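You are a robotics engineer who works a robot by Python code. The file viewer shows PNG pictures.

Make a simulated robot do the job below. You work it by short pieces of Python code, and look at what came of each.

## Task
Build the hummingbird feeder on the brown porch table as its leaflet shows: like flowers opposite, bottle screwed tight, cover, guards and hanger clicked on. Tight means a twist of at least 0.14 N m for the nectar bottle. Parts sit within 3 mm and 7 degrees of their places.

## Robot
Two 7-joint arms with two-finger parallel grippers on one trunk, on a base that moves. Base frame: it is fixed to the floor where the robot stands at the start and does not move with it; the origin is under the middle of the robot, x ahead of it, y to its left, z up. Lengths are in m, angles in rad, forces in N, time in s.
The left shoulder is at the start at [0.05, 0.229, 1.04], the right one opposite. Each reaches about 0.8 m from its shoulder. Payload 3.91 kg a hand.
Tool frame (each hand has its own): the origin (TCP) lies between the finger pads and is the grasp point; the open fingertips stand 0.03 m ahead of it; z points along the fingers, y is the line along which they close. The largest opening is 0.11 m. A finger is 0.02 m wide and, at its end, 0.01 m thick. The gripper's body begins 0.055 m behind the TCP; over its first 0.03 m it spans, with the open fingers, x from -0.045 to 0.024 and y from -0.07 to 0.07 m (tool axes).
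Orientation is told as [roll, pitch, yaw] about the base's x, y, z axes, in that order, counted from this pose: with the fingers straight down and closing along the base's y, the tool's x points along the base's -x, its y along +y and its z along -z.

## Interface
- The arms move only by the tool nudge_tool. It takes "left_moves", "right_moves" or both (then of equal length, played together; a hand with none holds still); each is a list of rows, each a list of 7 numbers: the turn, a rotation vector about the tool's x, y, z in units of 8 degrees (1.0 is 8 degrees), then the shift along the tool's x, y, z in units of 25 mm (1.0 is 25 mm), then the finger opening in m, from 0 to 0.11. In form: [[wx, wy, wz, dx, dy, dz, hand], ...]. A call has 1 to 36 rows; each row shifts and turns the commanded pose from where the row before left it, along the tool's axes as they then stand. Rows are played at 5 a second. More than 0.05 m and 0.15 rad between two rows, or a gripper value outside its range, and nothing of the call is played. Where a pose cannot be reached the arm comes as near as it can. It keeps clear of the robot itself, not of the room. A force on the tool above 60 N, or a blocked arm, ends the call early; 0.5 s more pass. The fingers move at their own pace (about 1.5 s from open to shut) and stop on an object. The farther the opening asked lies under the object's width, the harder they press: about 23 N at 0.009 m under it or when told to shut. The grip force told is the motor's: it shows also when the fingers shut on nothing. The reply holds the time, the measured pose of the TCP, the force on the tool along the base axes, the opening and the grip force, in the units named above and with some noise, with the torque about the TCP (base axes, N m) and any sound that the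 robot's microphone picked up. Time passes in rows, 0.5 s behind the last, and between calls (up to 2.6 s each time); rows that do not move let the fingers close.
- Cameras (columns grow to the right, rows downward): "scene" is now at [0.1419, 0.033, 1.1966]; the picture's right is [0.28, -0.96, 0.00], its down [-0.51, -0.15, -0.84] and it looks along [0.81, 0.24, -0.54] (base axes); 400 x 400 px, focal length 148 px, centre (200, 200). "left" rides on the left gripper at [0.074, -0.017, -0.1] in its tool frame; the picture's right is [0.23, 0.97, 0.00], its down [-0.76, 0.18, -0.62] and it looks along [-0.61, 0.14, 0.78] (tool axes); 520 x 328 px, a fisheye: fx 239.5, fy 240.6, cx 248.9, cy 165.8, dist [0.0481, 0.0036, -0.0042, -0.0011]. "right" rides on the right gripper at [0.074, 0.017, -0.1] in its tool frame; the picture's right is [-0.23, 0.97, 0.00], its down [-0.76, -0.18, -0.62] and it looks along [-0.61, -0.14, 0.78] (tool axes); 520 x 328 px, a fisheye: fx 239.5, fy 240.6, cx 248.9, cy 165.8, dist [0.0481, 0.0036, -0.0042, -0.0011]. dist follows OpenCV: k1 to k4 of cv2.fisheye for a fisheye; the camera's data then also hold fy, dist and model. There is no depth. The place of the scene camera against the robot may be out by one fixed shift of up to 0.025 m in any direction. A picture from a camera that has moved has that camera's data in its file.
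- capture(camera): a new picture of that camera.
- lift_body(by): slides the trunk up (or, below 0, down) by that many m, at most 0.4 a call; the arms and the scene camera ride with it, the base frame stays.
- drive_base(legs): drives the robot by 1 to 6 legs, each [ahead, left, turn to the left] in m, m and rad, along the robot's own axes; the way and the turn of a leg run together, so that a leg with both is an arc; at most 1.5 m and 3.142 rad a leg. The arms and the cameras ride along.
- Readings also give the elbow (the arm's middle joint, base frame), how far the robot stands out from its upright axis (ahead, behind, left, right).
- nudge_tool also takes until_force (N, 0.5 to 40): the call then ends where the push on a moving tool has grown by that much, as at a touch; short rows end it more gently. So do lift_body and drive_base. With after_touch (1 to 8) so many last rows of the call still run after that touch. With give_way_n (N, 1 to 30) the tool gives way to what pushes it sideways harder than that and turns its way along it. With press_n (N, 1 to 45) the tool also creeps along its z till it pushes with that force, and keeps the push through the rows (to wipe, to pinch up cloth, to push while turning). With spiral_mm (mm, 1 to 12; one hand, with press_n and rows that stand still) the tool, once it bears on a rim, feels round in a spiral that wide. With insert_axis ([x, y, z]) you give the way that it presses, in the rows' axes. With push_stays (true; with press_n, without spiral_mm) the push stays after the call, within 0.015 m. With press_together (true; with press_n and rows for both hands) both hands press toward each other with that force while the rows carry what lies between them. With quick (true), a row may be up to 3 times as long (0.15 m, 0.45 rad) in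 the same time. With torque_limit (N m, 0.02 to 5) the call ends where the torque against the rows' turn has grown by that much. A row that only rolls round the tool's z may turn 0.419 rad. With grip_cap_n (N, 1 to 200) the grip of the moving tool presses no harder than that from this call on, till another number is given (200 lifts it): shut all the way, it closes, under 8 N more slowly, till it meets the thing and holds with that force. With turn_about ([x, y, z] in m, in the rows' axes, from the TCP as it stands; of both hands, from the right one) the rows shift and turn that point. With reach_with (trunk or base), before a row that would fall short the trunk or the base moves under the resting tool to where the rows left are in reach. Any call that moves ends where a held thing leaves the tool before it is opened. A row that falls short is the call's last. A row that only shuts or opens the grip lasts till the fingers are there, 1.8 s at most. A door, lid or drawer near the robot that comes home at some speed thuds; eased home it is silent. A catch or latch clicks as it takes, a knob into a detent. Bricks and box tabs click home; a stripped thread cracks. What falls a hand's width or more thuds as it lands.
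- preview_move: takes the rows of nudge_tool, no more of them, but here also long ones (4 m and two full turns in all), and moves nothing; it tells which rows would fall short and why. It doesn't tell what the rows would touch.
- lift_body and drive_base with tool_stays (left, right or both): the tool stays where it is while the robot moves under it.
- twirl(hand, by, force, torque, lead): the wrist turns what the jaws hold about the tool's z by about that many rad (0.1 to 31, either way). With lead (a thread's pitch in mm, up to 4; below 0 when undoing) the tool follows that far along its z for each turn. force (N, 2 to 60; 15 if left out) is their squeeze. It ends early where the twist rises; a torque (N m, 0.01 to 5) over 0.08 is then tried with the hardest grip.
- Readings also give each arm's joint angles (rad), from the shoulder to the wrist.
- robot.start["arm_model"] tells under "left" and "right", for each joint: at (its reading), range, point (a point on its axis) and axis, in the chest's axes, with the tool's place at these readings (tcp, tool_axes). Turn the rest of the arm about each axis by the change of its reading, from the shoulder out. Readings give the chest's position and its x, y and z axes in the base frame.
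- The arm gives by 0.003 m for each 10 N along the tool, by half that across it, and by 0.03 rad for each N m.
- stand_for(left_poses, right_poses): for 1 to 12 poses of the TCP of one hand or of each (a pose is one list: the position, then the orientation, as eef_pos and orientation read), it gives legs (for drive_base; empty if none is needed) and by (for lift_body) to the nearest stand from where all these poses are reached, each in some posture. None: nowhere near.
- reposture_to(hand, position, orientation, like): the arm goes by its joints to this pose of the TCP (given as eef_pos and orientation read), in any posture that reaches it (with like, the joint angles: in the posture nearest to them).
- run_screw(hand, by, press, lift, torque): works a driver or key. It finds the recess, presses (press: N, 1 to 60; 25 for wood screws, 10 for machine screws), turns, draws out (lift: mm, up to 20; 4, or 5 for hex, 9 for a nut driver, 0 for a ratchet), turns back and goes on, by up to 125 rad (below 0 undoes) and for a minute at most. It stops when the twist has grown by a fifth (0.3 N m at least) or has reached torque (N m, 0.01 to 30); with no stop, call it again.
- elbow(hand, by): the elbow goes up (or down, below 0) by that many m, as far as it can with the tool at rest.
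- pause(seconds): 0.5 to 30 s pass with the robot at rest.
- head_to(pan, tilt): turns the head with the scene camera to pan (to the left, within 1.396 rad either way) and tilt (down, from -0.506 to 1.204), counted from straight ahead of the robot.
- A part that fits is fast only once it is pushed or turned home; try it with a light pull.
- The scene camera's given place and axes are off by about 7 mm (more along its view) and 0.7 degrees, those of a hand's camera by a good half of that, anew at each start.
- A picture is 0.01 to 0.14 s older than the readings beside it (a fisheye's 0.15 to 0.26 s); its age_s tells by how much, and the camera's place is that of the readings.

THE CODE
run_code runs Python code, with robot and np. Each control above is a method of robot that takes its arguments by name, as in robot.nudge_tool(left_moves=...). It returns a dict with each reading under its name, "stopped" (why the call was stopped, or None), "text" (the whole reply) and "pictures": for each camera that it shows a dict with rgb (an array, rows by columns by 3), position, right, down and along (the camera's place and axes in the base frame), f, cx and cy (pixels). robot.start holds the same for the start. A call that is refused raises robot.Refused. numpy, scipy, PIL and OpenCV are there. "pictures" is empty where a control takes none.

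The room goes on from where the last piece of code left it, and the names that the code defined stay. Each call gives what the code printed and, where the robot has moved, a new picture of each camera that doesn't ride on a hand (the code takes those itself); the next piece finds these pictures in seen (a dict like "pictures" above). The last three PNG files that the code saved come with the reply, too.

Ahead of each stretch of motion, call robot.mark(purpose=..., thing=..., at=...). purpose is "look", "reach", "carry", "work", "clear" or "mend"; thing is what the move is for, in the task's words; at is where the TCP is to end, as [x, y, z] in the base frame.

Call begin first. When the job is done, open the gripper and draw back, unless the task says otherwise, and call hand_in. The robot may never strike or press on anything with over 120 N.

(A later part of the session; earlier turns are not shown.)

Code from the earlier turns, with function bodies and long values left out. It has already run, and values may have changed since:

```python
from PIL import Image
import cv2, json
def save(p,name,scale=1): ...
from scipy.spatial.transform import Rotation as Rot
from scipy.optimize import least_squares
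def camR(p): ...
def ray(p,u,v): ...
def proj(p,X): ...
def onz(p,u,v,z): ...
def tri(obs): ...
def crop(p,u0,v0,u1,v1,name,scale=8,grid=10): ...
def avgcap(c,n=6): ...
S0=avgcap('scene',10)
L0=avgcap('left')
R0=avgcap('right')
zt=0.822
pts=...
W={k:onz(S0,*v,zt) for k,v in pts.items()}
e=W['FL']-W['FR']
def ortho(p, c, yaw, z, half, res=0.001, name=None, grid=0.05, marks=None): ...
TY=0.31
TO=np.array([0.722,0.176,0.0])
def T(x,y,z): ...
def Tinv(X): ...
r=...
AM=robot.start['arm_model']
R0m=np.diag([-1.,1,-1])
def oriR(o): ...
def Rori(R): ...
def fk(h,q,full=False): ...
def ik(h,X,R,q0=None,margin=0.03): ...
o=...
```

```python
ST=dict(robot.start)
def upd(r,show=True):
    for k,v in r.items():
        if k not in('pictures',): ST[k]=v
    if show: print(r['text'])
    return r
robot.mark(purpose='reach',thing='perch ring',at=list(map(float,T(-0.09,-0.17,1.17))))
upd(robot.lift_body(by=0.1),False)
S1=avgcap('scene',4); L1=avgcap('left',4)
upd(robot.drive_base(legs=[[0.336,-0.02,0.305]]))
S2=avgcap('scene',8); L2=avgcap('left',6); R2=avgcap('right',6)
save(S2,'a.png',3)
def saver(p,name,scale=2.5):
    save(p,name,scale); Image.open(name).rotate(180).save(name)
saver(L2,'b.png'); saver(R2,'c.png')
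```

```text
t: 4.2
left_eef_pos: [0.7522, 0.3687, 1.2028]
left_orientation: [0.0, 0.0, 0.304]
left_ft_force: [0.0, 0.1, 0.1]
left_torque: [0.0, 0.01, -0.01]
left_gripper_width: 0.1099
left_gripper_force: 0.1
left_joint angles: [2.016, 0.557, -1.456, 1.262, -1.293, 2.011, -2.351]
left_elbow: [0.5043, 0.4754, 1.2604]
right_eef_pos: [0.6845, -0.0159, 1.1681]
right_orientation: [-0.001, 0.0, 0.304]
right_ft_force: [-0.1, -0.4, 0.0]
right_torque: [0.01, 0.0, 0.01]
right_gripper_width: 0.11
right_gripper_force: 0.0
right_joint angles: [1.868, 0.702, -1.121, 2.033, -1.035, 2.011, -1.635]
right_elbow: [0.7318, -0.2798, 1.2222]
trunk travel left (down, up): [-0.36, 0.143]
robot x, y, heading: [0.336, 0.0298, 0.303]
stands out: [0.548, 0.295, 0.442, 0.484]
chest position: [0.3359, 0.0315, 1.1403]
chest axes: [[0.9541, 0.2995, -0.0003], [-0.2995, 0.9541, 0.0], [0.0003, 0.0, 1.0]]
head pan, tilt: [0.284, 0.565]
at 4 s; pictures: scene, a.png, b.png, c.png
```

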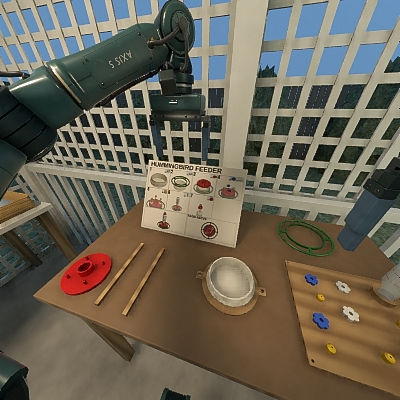

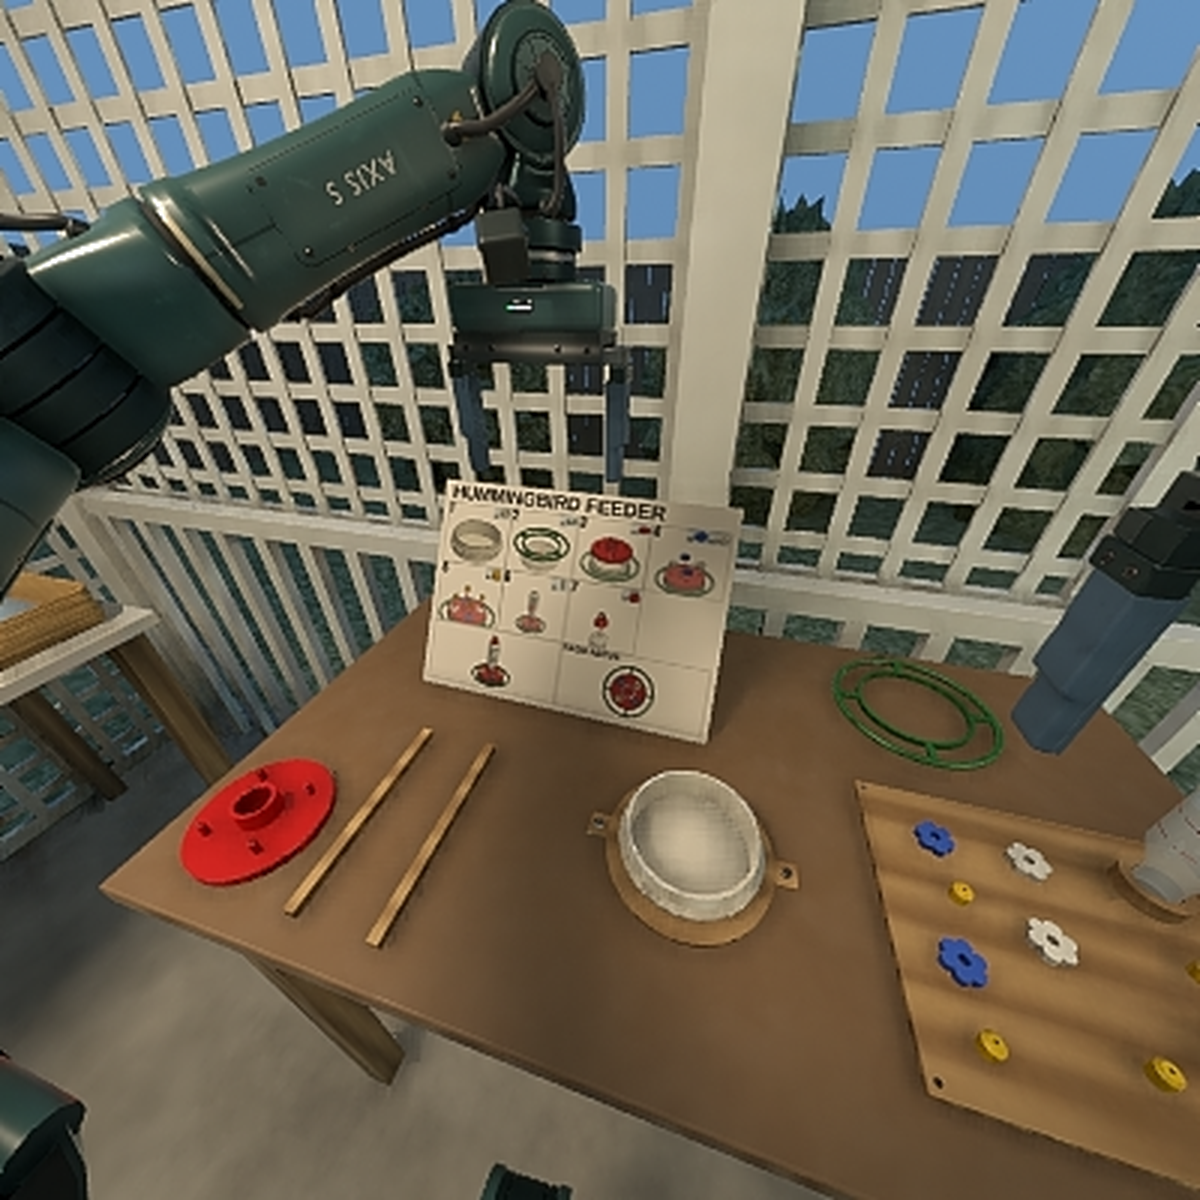

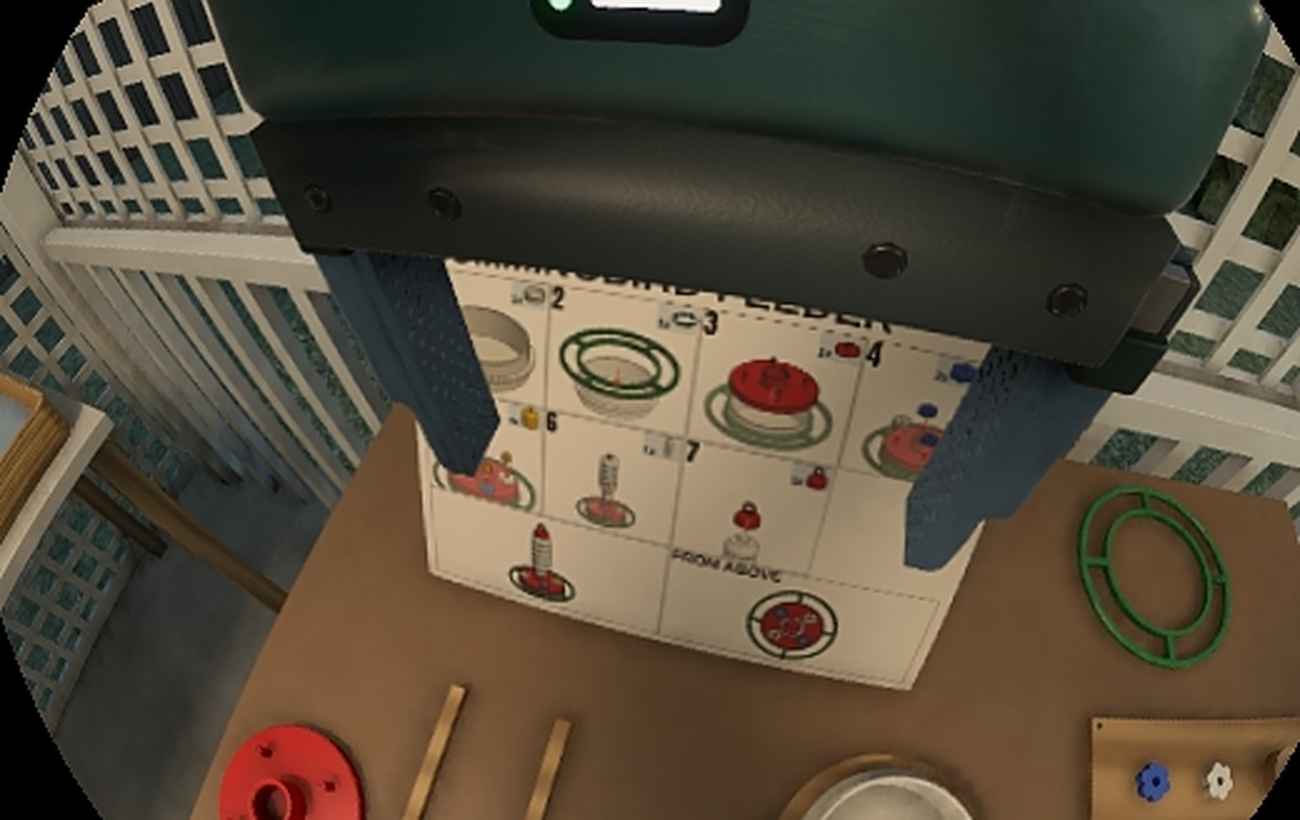

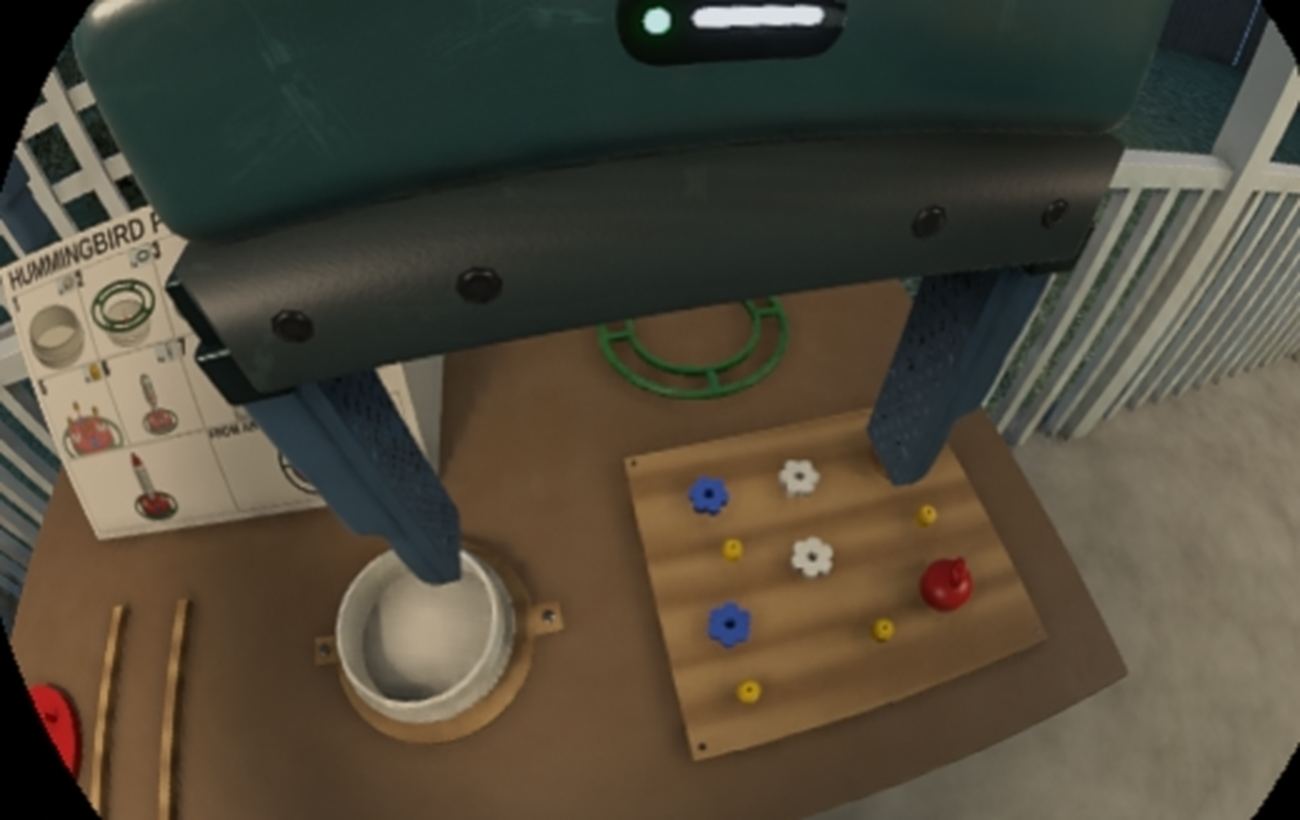

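```python
def virt(p,target,halfw,halfh=None,px=1000,name=None,up=(0,0,1),overlay=None):
    # pinhole re-view of picture p aimed at target; returns virtual camera dict
    halfh=halfh or halfw
    a=np.asarray(target,float)-p['position']; D=np.linalg.norm(a); a/=D
    rt=np.cross(a,up); rt/=np.linalg.norm(rt); dn=np.cross(a,rt)
    f=px/2/halfw*D; H=int(px*halfh/halfw)
    U,V=np.meshgrid(np.arange(px)-px/2,np.arange(H)-H/2)
    X=p['position']+a+U[...,None]/f*rt+V[...,None]/f*dn
    uv=proj(p,X).astype(np.float32)
    im=cv2.remap(np.asarray(p['rgb']).astype(np.float32),uv[...,0],uv[...,1],cv2.INTER_CUBIC).clip(0,255).astype(np.uint8)
    q=dict(rgb=im,position=p['position'],right=rt,down=dn,along=a,f=f,cx=px/2,cy=H/2)
    if name:
        o=im.copy()
        for P_ in (overlay or []):
            for u,v in proj(q,np.atleast_2d(P_)): 
                if abs(u)<5000 and abs(v)<5000: cv2.circle(o,(int(round(u)),int(round(v))),1,(0,255,255),-1)
        Image.fromarray(o).save(name)
    return q
def plane(p,O,ex,ey,w,h,res,name):
    A,B=np.meshgrid(np.arange(0,w,res),np.arange(h,0,-res))
    X=O+A[...,None]*ex+B[...,None]*ey
    uv=proj(p,X).astype(np.float32)
    im=cv2.remap(np.asarray(p['rgb']).astype(np.float32),uv[...,0],uv[...,1],cv2.INTER_LANCZOS4)
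    Image.fromarray((im*1.35).clip(0,255).astype(np.uint8)).save(name)
def ur(x,y,s=2.5): return (519-((x+.5)/s-.5),327-((y+.5)/s-.5))
def us(x,y,s=3): return ((x+.5)/s-.5,(y+.5)/s-.5)
BL=tri([(S2,*us(422,680)),(L2,*ur(429,573)),(R2,*ur(98,539))]);print(BL,Tinv(BL[0]))
BR=tri([(S2,*us(707,743)),(L2,*ur(912,690))]);print(BR,Tinv(BR[0]))
TL=tri([(S2,*us(448,479)),(R2,*ur(-2,268)),(S0,126.5,127.5)]);print(TL,Tinv(TL[0]))
ex=BR[0]-BL[0];w=np.linalg.norm(ex);ex/=w; ey=TL[0]-BL[0];ey-=ex*(ey@ex);h=np.linalg.norm(ey);ey/=h
LEAF=(BL[0],ex,ey,w,h)
plane(L2,*LEAF,0.0003,'a.png');plane(S2,*LEAF,0.0003,'b.png');plane(R2,*LEAF,0.0003,'c.png')
```

```text
(array([0.7376, 0.6225, 0.8178]), [array([0.7, 0.7]), array([ 1.4, -0.3]), array([0.5, 1.1])]) [0.1511 0.4205 0.8178]
(array([0.8619, 0.2097, 0.8249]), [array([-1. ,  0.4]), array([-1.9,  0.7])]) [ 0.1435 -0.0106  0.8249]
(array([0.8749, 0.6552, 1.0933]), [array([-0.2,  0.9]), array([2.6, 3.1]), array([1. , 1.3])]) [0.2918 0.4097 1.0933]
at 4 s; pictures: a.png, b.png, c.png
```

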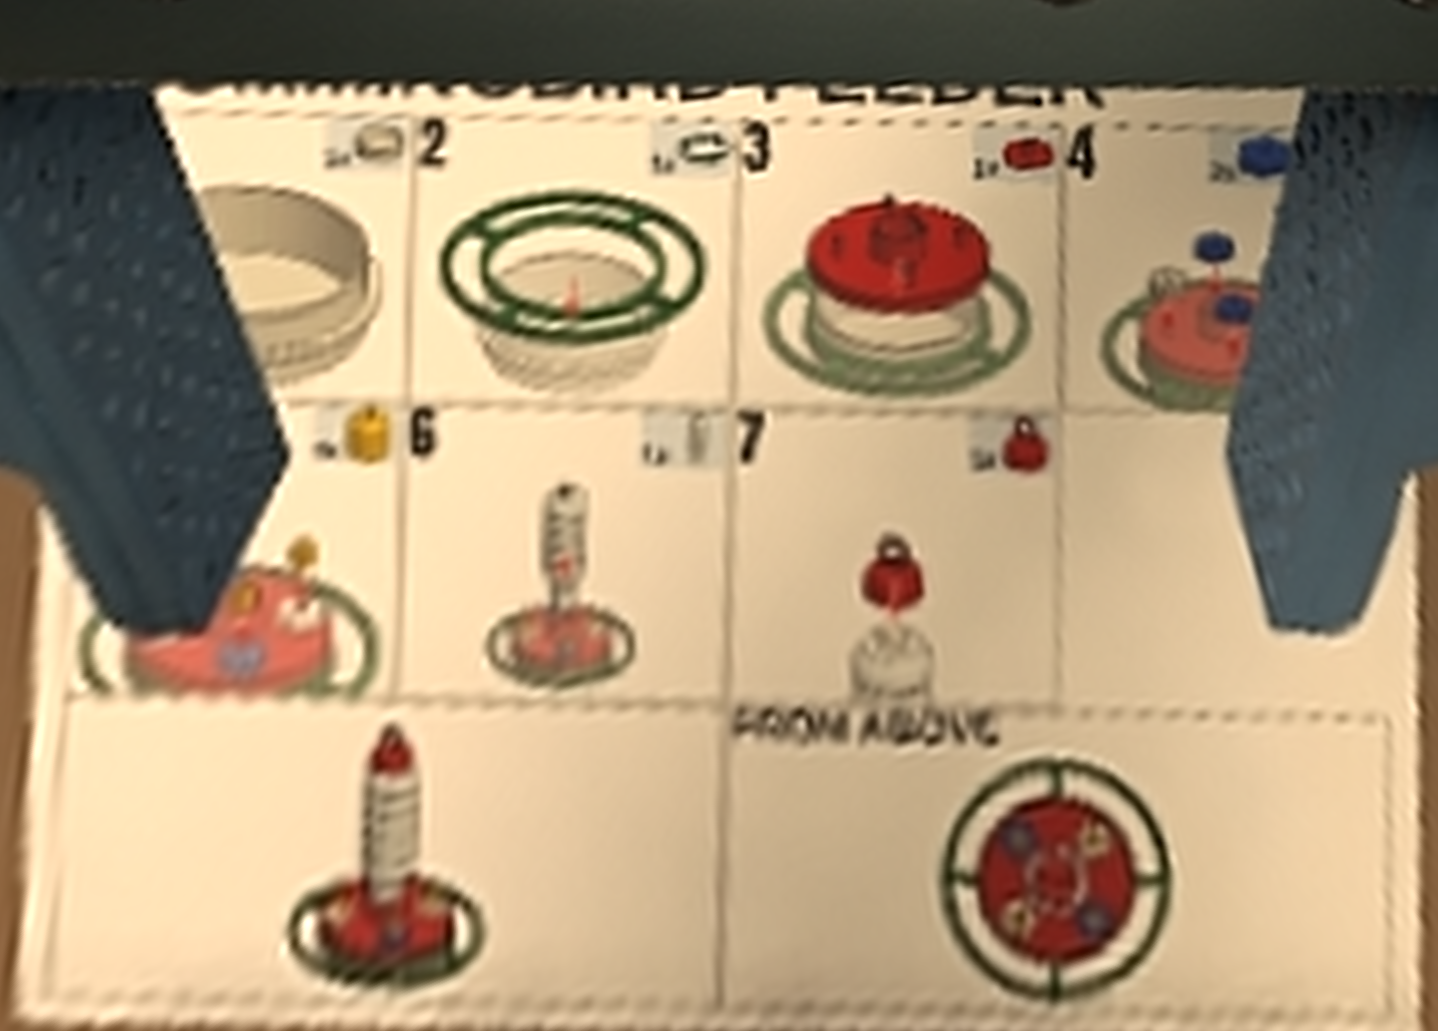

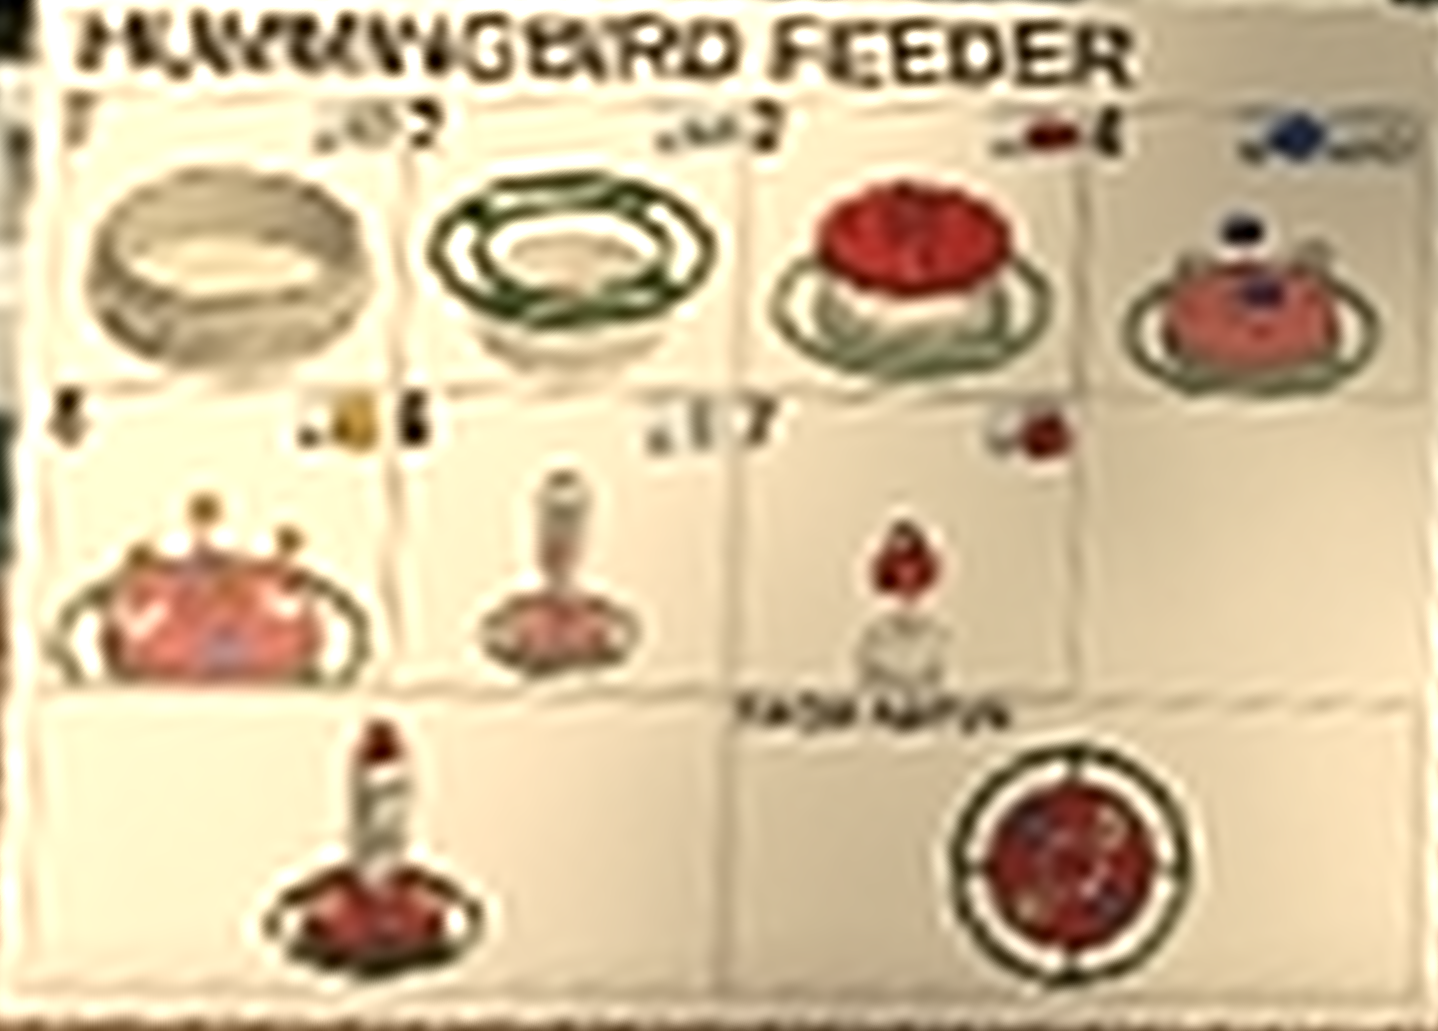

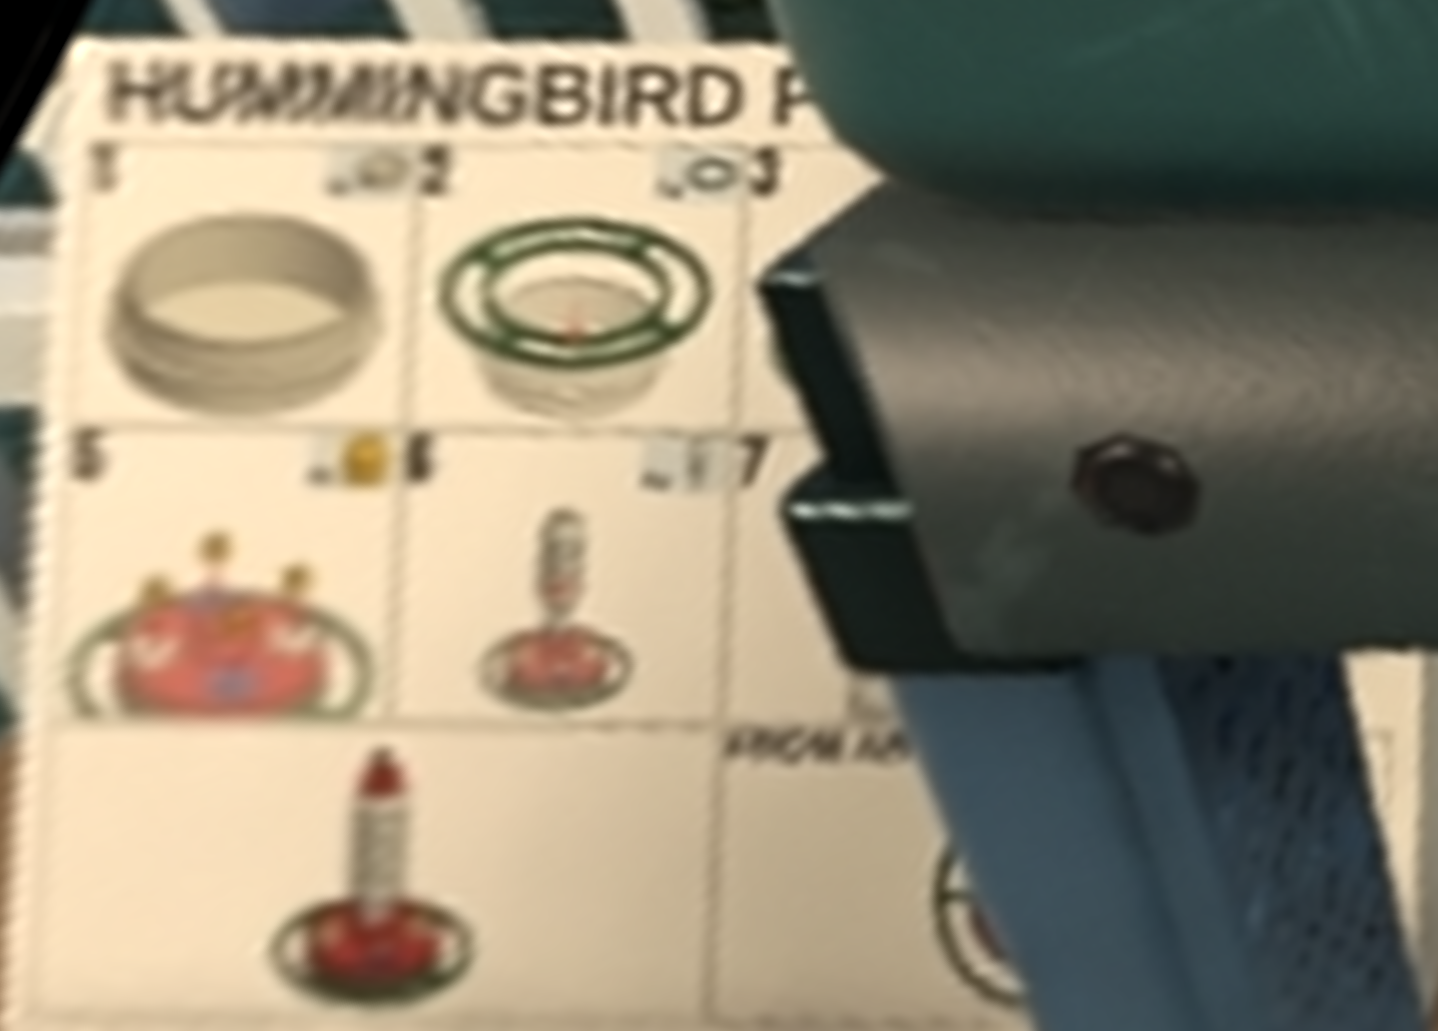

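```python
for i in range(4):
    p=robot.capture(camera='right'); print(p.keys() if i==0 else '', p['pictures']['right']['position'],p['pictures']['right']['along'])
ims=[ortho(p,T(0.3,-0.29,0),TY,0.828,0.14,0.0006,'t%d.png'%i,grid=0.02) for i,p in enumerate([S2,L2,R2])]
def hcat(names,out):
    ims=[Image.open(n) for n in names]; o=Image.new('RGB',(sum(i.width for i in ims),max(i.height for i in ims))); x=0
    for i in ims: o.paste(i,(x,0)); x+=i.width
    o.save(out)
hcat(['t0.png','t1.png','t2.png'],'a.png')
for i,p in enumerate([S0,S2,L0]): virt(p,T(-0.08,0.45,0.835),0.09,px=500,name='t%d.png'%i)
hcat(['t0.png','t1.png','t2.png'],'b.png')
for i,p in enumerate([S0,S2,R2]): virt(p,T(0,0,0.85),0.1,px=500,name='t%d.png'%i)
hcat(['t0.png','t1.png','t2.png'],'c.png')
```

```text
dict_keys(['stopped', 'text', 'taken', 'pictures']) [ 0.6104 -0.0216  1.2688] [ 0.6222  0.0475 -0.7814]
 [ 0.6104 -0.0216  1.2688] [ 0.6222  0.0475 -0.7814]
 [ 0.6104 -0.0216  1.2688] [ 0.6222  0.0475 -0.7814]
 [ 0.6104 -0.0216  1.2688] [ 0.6222  0.0475 -0.7814]
at 4 s; pictures: t1.png, t2.png, c.png
```

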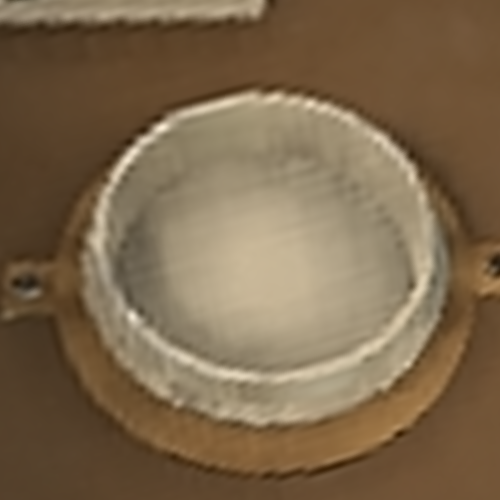

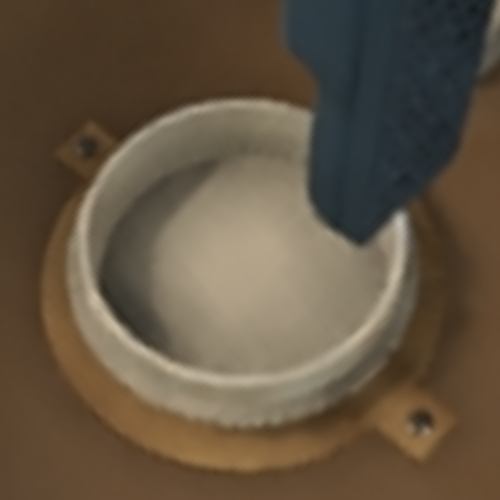

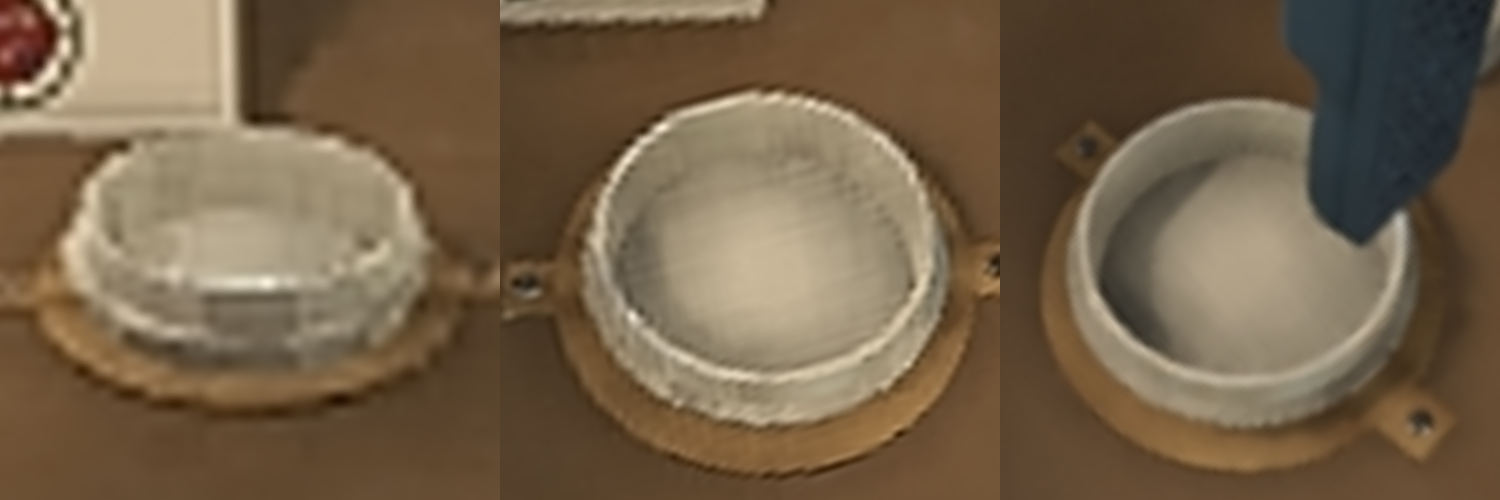

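View /workdir/runs/start0/a.png

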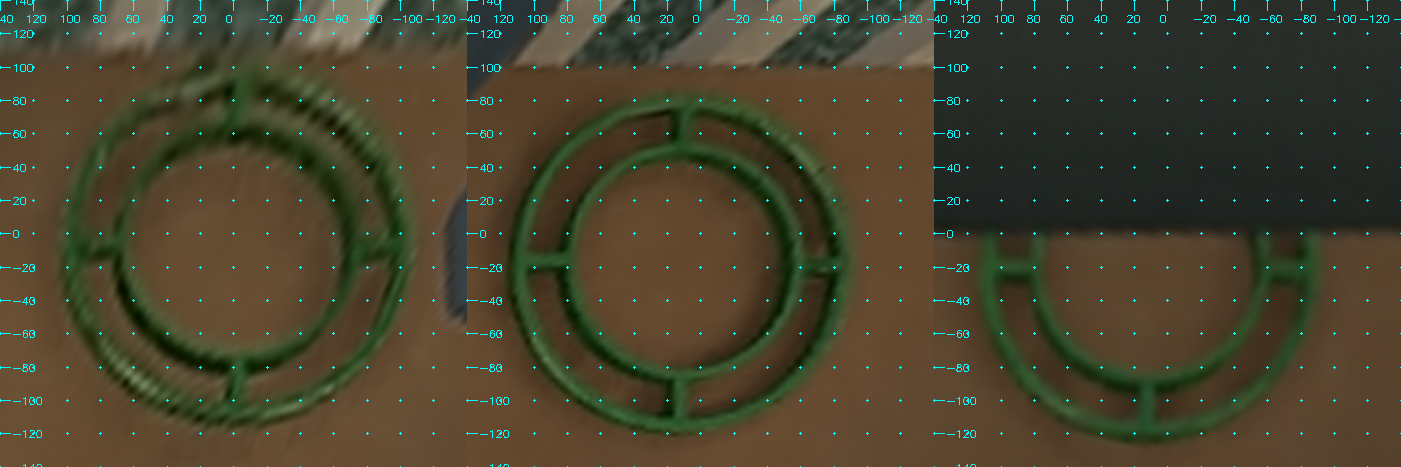

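View /workdir/runs/start0/b.png

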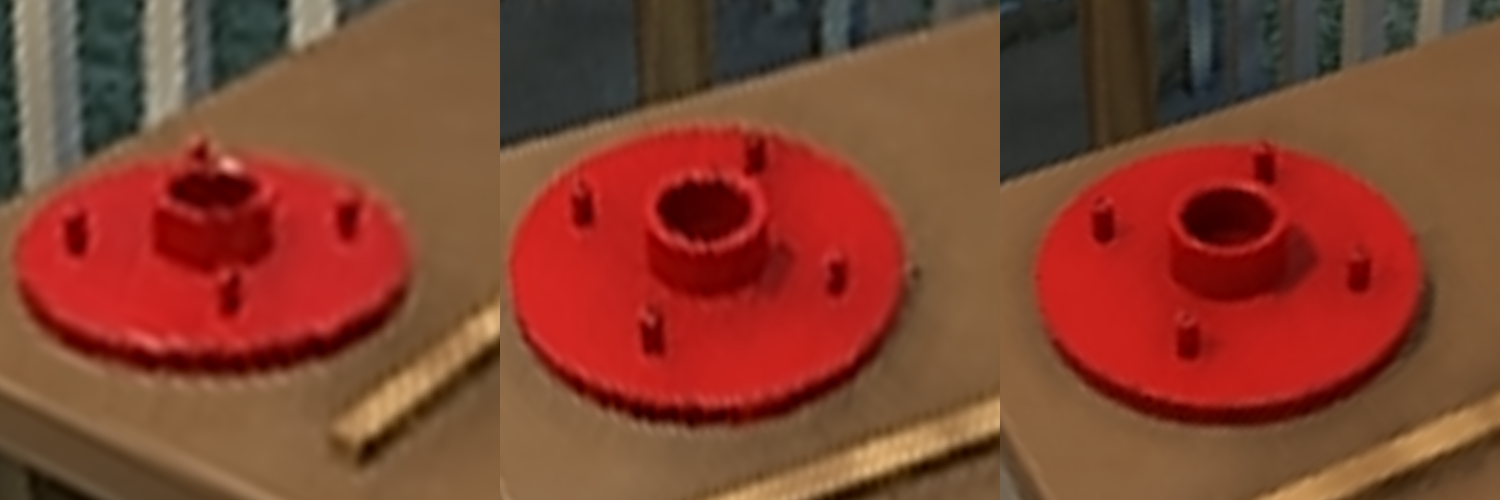

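```python
def orth(M):
    U,_,Vt=np.linalg.svd(M); return U@Vt
# nominal mounts from the start readings
MN={}
for h,p,sg in [('left',L0,-1),('right',R0,1)]:
    al=np.array([-0.6066,-0.142*sg,0.7822]); al/=np.linalg.norm(al)
    rt=np.cross(al,[0,0,1.]); rt/=np.linalg.norm(rt)
    dn=np.cross(al,rt)
    MN[h]=(np.array([0.074,0.0173*sg,-0.1]),np.stack([rt,dn,al],1)); print(MN[h])
def toolof(p,h):
    t,Rm=MN[h]; R=orth(camR(p))@Rm.T; return p['position']-R@t,R
for h,p in [('left',L0),('right',R0),('left',L2),('right',R2)]:
    X,R=toolof(p,h); print(h,X,Rori(R))
def fingerview(p,h,w,name):
    X,R=toolof(p,h) if 'tool' not in p else p['tool']; out=[]
    for sg in(-1,1):
        res=0.0001
        A,B=np.meshgrid(np.arange(-0.03,0.03,res),np.arange(-0.02,0.045,res))
        Pt=X+A[...,None]*R[:,0]+B[...,None]*R[:,2]+sg*w/2*R[:,1]
        uv=proj(p,Pt).astype(np.float32)
        im=(cv2.remap(np.asarray(p['rgb']).astype(np.float32),uv[...,0],uv[...,1],cv2.INTER_CUBIC)*1.8).clip(0,255).astype(np.uint8)
        for a in np.arange(-0.025,0.03,0.005):
            for b in np.arange(-0.015,0.045,0.005):
                cv2.circle(im,(int(round((a+0.03)/res)),int(round((b+0.02)/res))),3 if abs(a)<1e-6 and (abs(b)<1e-6 or abs(b-0.03)<1e-6) else 1,(0,255,255),-1)
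        out.append(im)
    Image.fromarray(np.hstack(out)).save(name)
fingerview(L0,'left',0.11,'a.png'); fingerview(R0,'right',0.11,'b.png')
X,R=toolof(R2,'right'); virt(S2,X+R[:,1]*0.06,0.05,px=700,name='c.png')
```

```text
(array([ 0.074 , -0.0173, -0.1   ]), array([[ 0.2279, -0.7616, -0.6066],
       [ 0.9737,  0.1783,  0.142 ],
       [-0.    , -0.623 ,  0.7822]]))
(array([ 0.074 ,  0.0173, -0.1   ]), array([[-0.2279, -0.7616, -0.6066],
       [ 0.9737, -0.1783, -0.142 ],
       [ 0.    , -0.623 ,  0.7822]]))
left [0.4993 0.1974 1.1038] [ 0.0003 -0.     -0.0001]
right [ 0.3204 -0.1487  1.0698] [-0.0008  0.0004  0.0013]
left [0.7527 0.3698 1.2021] [0.0009 0.     0.3039]
right [ 0.6863 -0.0158  1.1689] [-0.0001 -0.0013  0.306 ]
at 4 s; pictures: a.png, b.png, c.png
```

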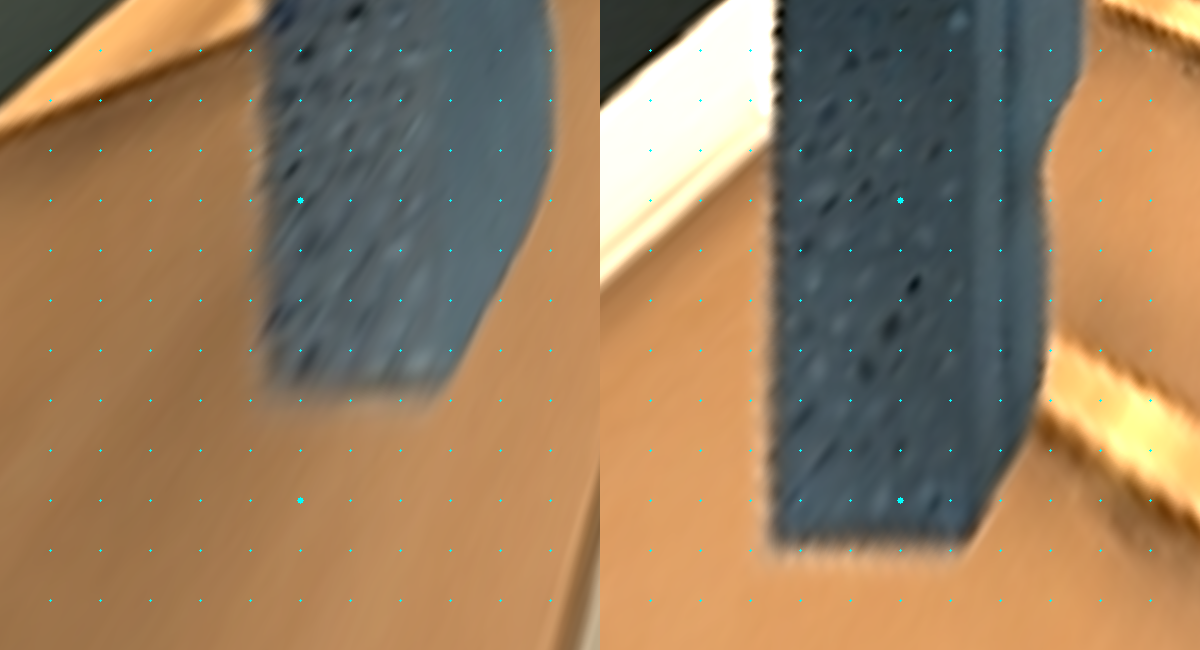

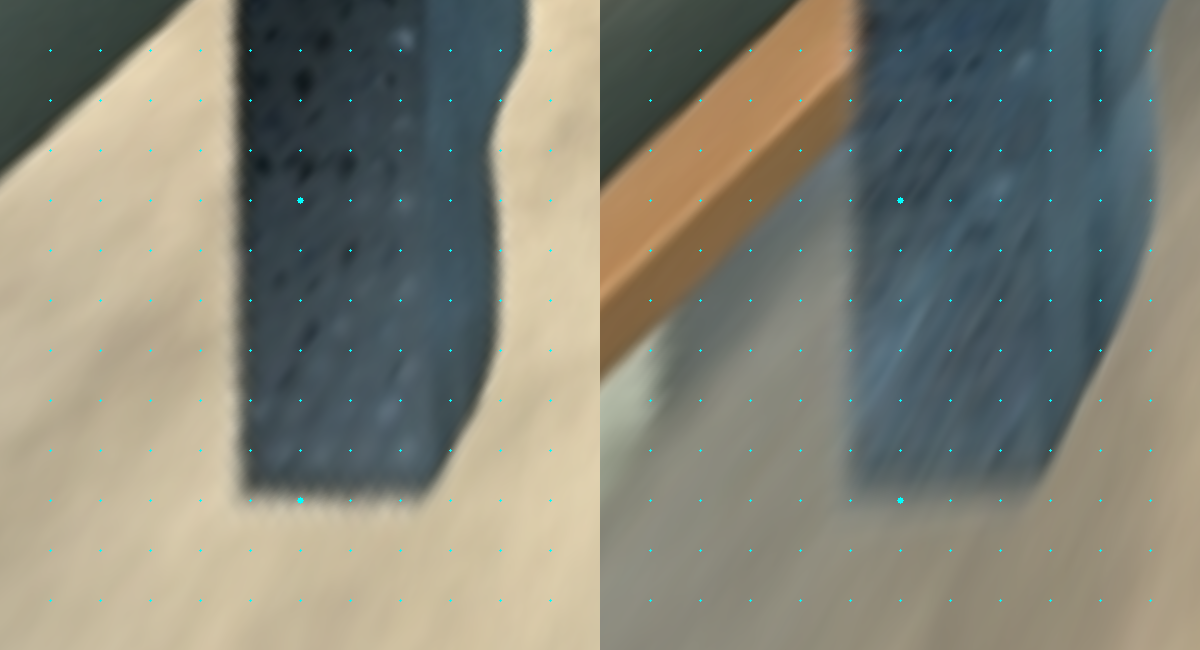

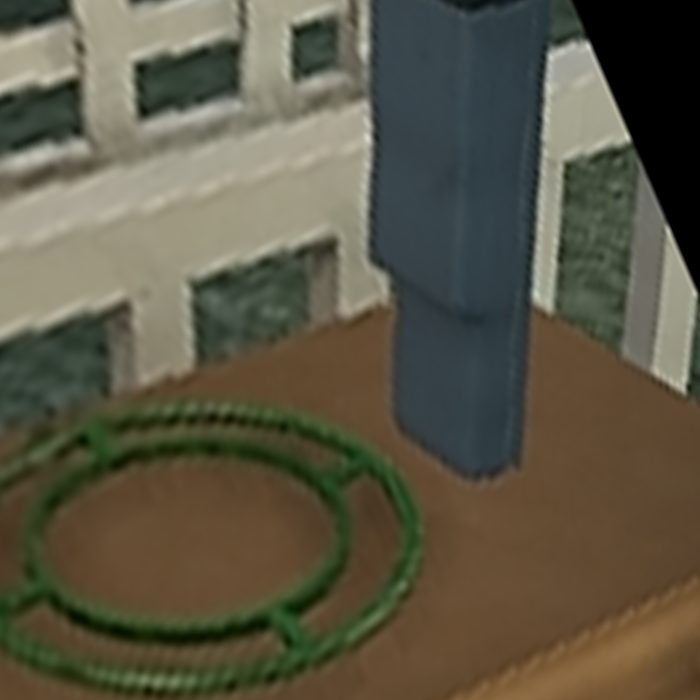

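```python
from scipy.interpolate import PchipInterpolator
PICS=[]
def snap(c,n=4):
    p=avgcap(c,n); p['cam']=c
    if c!='scene':
        X1,R1=toolof(p,c); X2=np.array(ST[c+'_eef_pos']); R2_=oriR(ST[c+'_orientation'])
        p['tool']=((X1+X2)/2,orth(R1+R2_)); p['w']=ST[c+'_gripper_width']; p['q']=list(ST[c+'_joint angles']); p['chest']=list(ST['chest position'])
        p['raw']=(X1,R1,X2,R2_)
    PICS.append(p); return p
def cur(h):
    p=robot.capture(camera=h)['pictures'][h]
    X1,R1=toolof(p,h); return (X1+np.array(ST[h+'_eef_pos']))/2,orth(R1+oriR(ST[h+'_orientation']))
GR={'left':0.11,'right':0.11}
def RT(yaw=0,pitch=0,roll=0): return oriR([roll,pitch,TY+yaw])
def mkrows(X0,R0_,poses,grips):
    rows=[];X,R=X0,R0_
    for (X1,R1),g in zip(poses,grips):
        rows.append([float(v) for v in np.r_[Rot.from_matrix(R.T@R1).as_rotvec()/np.radians(8),R.T@(X1-X)/0.025,g]]); X,R=X1,R1
    return rows
def smoothpath(pts,it=4,maxcut=0.05):
    P_=[np.array(p,float) for p in pts]
    out=[P_[0]]
    for i in range(1,len(P_)-1):
        a,b,c=P_[i-1],P_[i],P_[i+1]
        la,lc=np.linalg.norm(a-b),np.linalg.norm(c-b)
        p0=b+(a-b)/la*min(maxcut,la*0.5); p2=b+(c-b)/lc*min(maxcut,lc*0.5)
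        for t in np.linspace(0,1,9): out.append((1-t)**2*p0+2*t*(1-t)*b+t*t*p2)
    out.append(P_[-1]); return np.array(out)
def plan(h,pts,R1=None,grip=None,step=0.04,rstep=0.12,n=None,rot=(0,1),gfrom=0.0,start=None,maxcut=0.05):
    X0,R0_=start or cur(h); R1=R0_ if R1 is None else R1
    P_=smoothpath([X0]+list(pts),maxcut=maxcut); s=np.r_[0,np.cumsum(np.linalg.norm(np.diff(P_,axis=0),axis=1))]
    rv=Rot.from_matrix(R0_.T@R1).as_rotvec()
    if n is None: n=int(max(2,np.ceil(1.3*s[-1]/step),np.ceil(1.3*np.linalg.norm(rv)/rstep/(rot[1]-rot[0]))))
    t=np.arange(1,n+1)/n; a=0.22
    u=np.where(t<a,t*t/(2*a),np.where(t>1-a,1-a-(1-t)**2/(2*a),t-a/2))/(1-a)
    poses=[(np.array([np.interp(k*s[-1],s,P_[:,j]) for j in range(3)]),R0_@Rot.from_rotvec(rv*np.clip((k-rot[0])/(rot[1]-rot[0]),0,1)).as_matrix()) for k in u]
    g=GR[h] if grip is None else grip
    return mkrows(X0,R0_,poses,[g if k>=gfrom else GR[h] for k in u])
def brief(r,h):
    X,R=cur(h); F=np.array(r[h+'_ft_force']); M=np.array(r[h+'_torque']); Z=Rot.from_euler('z',-TY).as_matrix()
    print('t',r['t'],h,'T',Tinv(X),'ori',Rori(R)-[0,0,TY],'F',(Z@F).round(1),'M',(Z@M).round(2),'w',r[h+'_gripper_width'],'gf',r[h+'_gripper_force'],'stopped:',r['stopped'])
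    print('   q',r[h+'_joint angles'],'elbow',Tinv(r[h+'_elbow']),'chest z',r['chest position'][2])
    for l in r['text'].split('\n'):
        if l.split(':')[0] not in robot.start: print('   >>',l)
def play(h,rows,**kw):
    r=robot.nudge_tool(**{h+'_moves':rows},**kw); upd(r,False); GR[h]=rows[-1][6]; brief(r,h); return r
def mark(purpose,thing,X): robot.mark(purpose=purpose,thing=thing,at=[round(float(v),4) for v in X])
L2=snap('left',6); R2=snap('right',6)
L0['tool']=((toolof(L0,'left')[0]+robot.start['left_eef_pos'])/2,oriR([0,0,0])); L0['cam']='left'; L0['w']=0.11
R0['tool']=((toolof(R0,'right')[0]+robot.start['right_eef_pos'])/2,oriR([0,0,0])); R0['cam']='right'; R0['w']=0.11
goal=T(0.197,-0.278,0.905)
rows=plan('right',[T(0.18,-0.272,0.98),goal],RT(),grip=0.016)
pv=robot.preview_move(right_moves=rows); print(len(rows),pv['text'],pv.keys())
```

```text
14 every row is in reach dict_keys(['stopped', 'text', 'every row is in reach', 'pictures'])
at 4 s; pictures: scene
```

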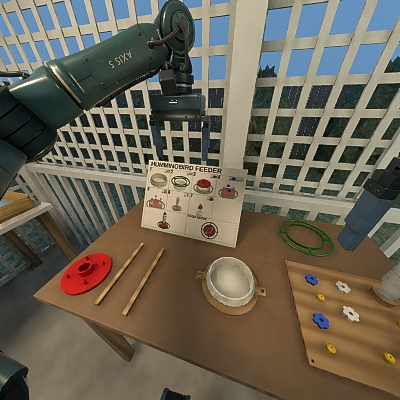

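```python
mark('look','parts on the table',cur('right')[0])
upd(robot.head_to(pan=-0.15,tilt=0.7),False)
S3=snap('scene',6); R3=snap('right'); L3=snap('left')
mark('reach','perch ring',T(0.197,-0.278,0.853))
play('right',rows)
R4=snap('right'); S4=snap('scene'); L4=snap('left')
save(S3,'a.png',3); saver(R4,'b.png'); saver(L4,'c.png')
```

```text
t 8.8 right T [ 0.1957 -0.2778  0.9048] ori [-0.0035 -0.0007  0.0025] F [-0.2 -0.2 -0.5] M [-0.03 -0.    0.02] w 0.0159 gf 0.0 stopped: None
   q [1.518, 0.51, -1.635, 0.948, -1.559, 1.473, -2.71] elbow [-0.0814 -0.3846  1.1257] chest z 1.1392
   >> right joints allow a turn about the tool's z of: [5.585, -0.175]
at 9 s; pictures: scene, a.png, b.png, c.png
```

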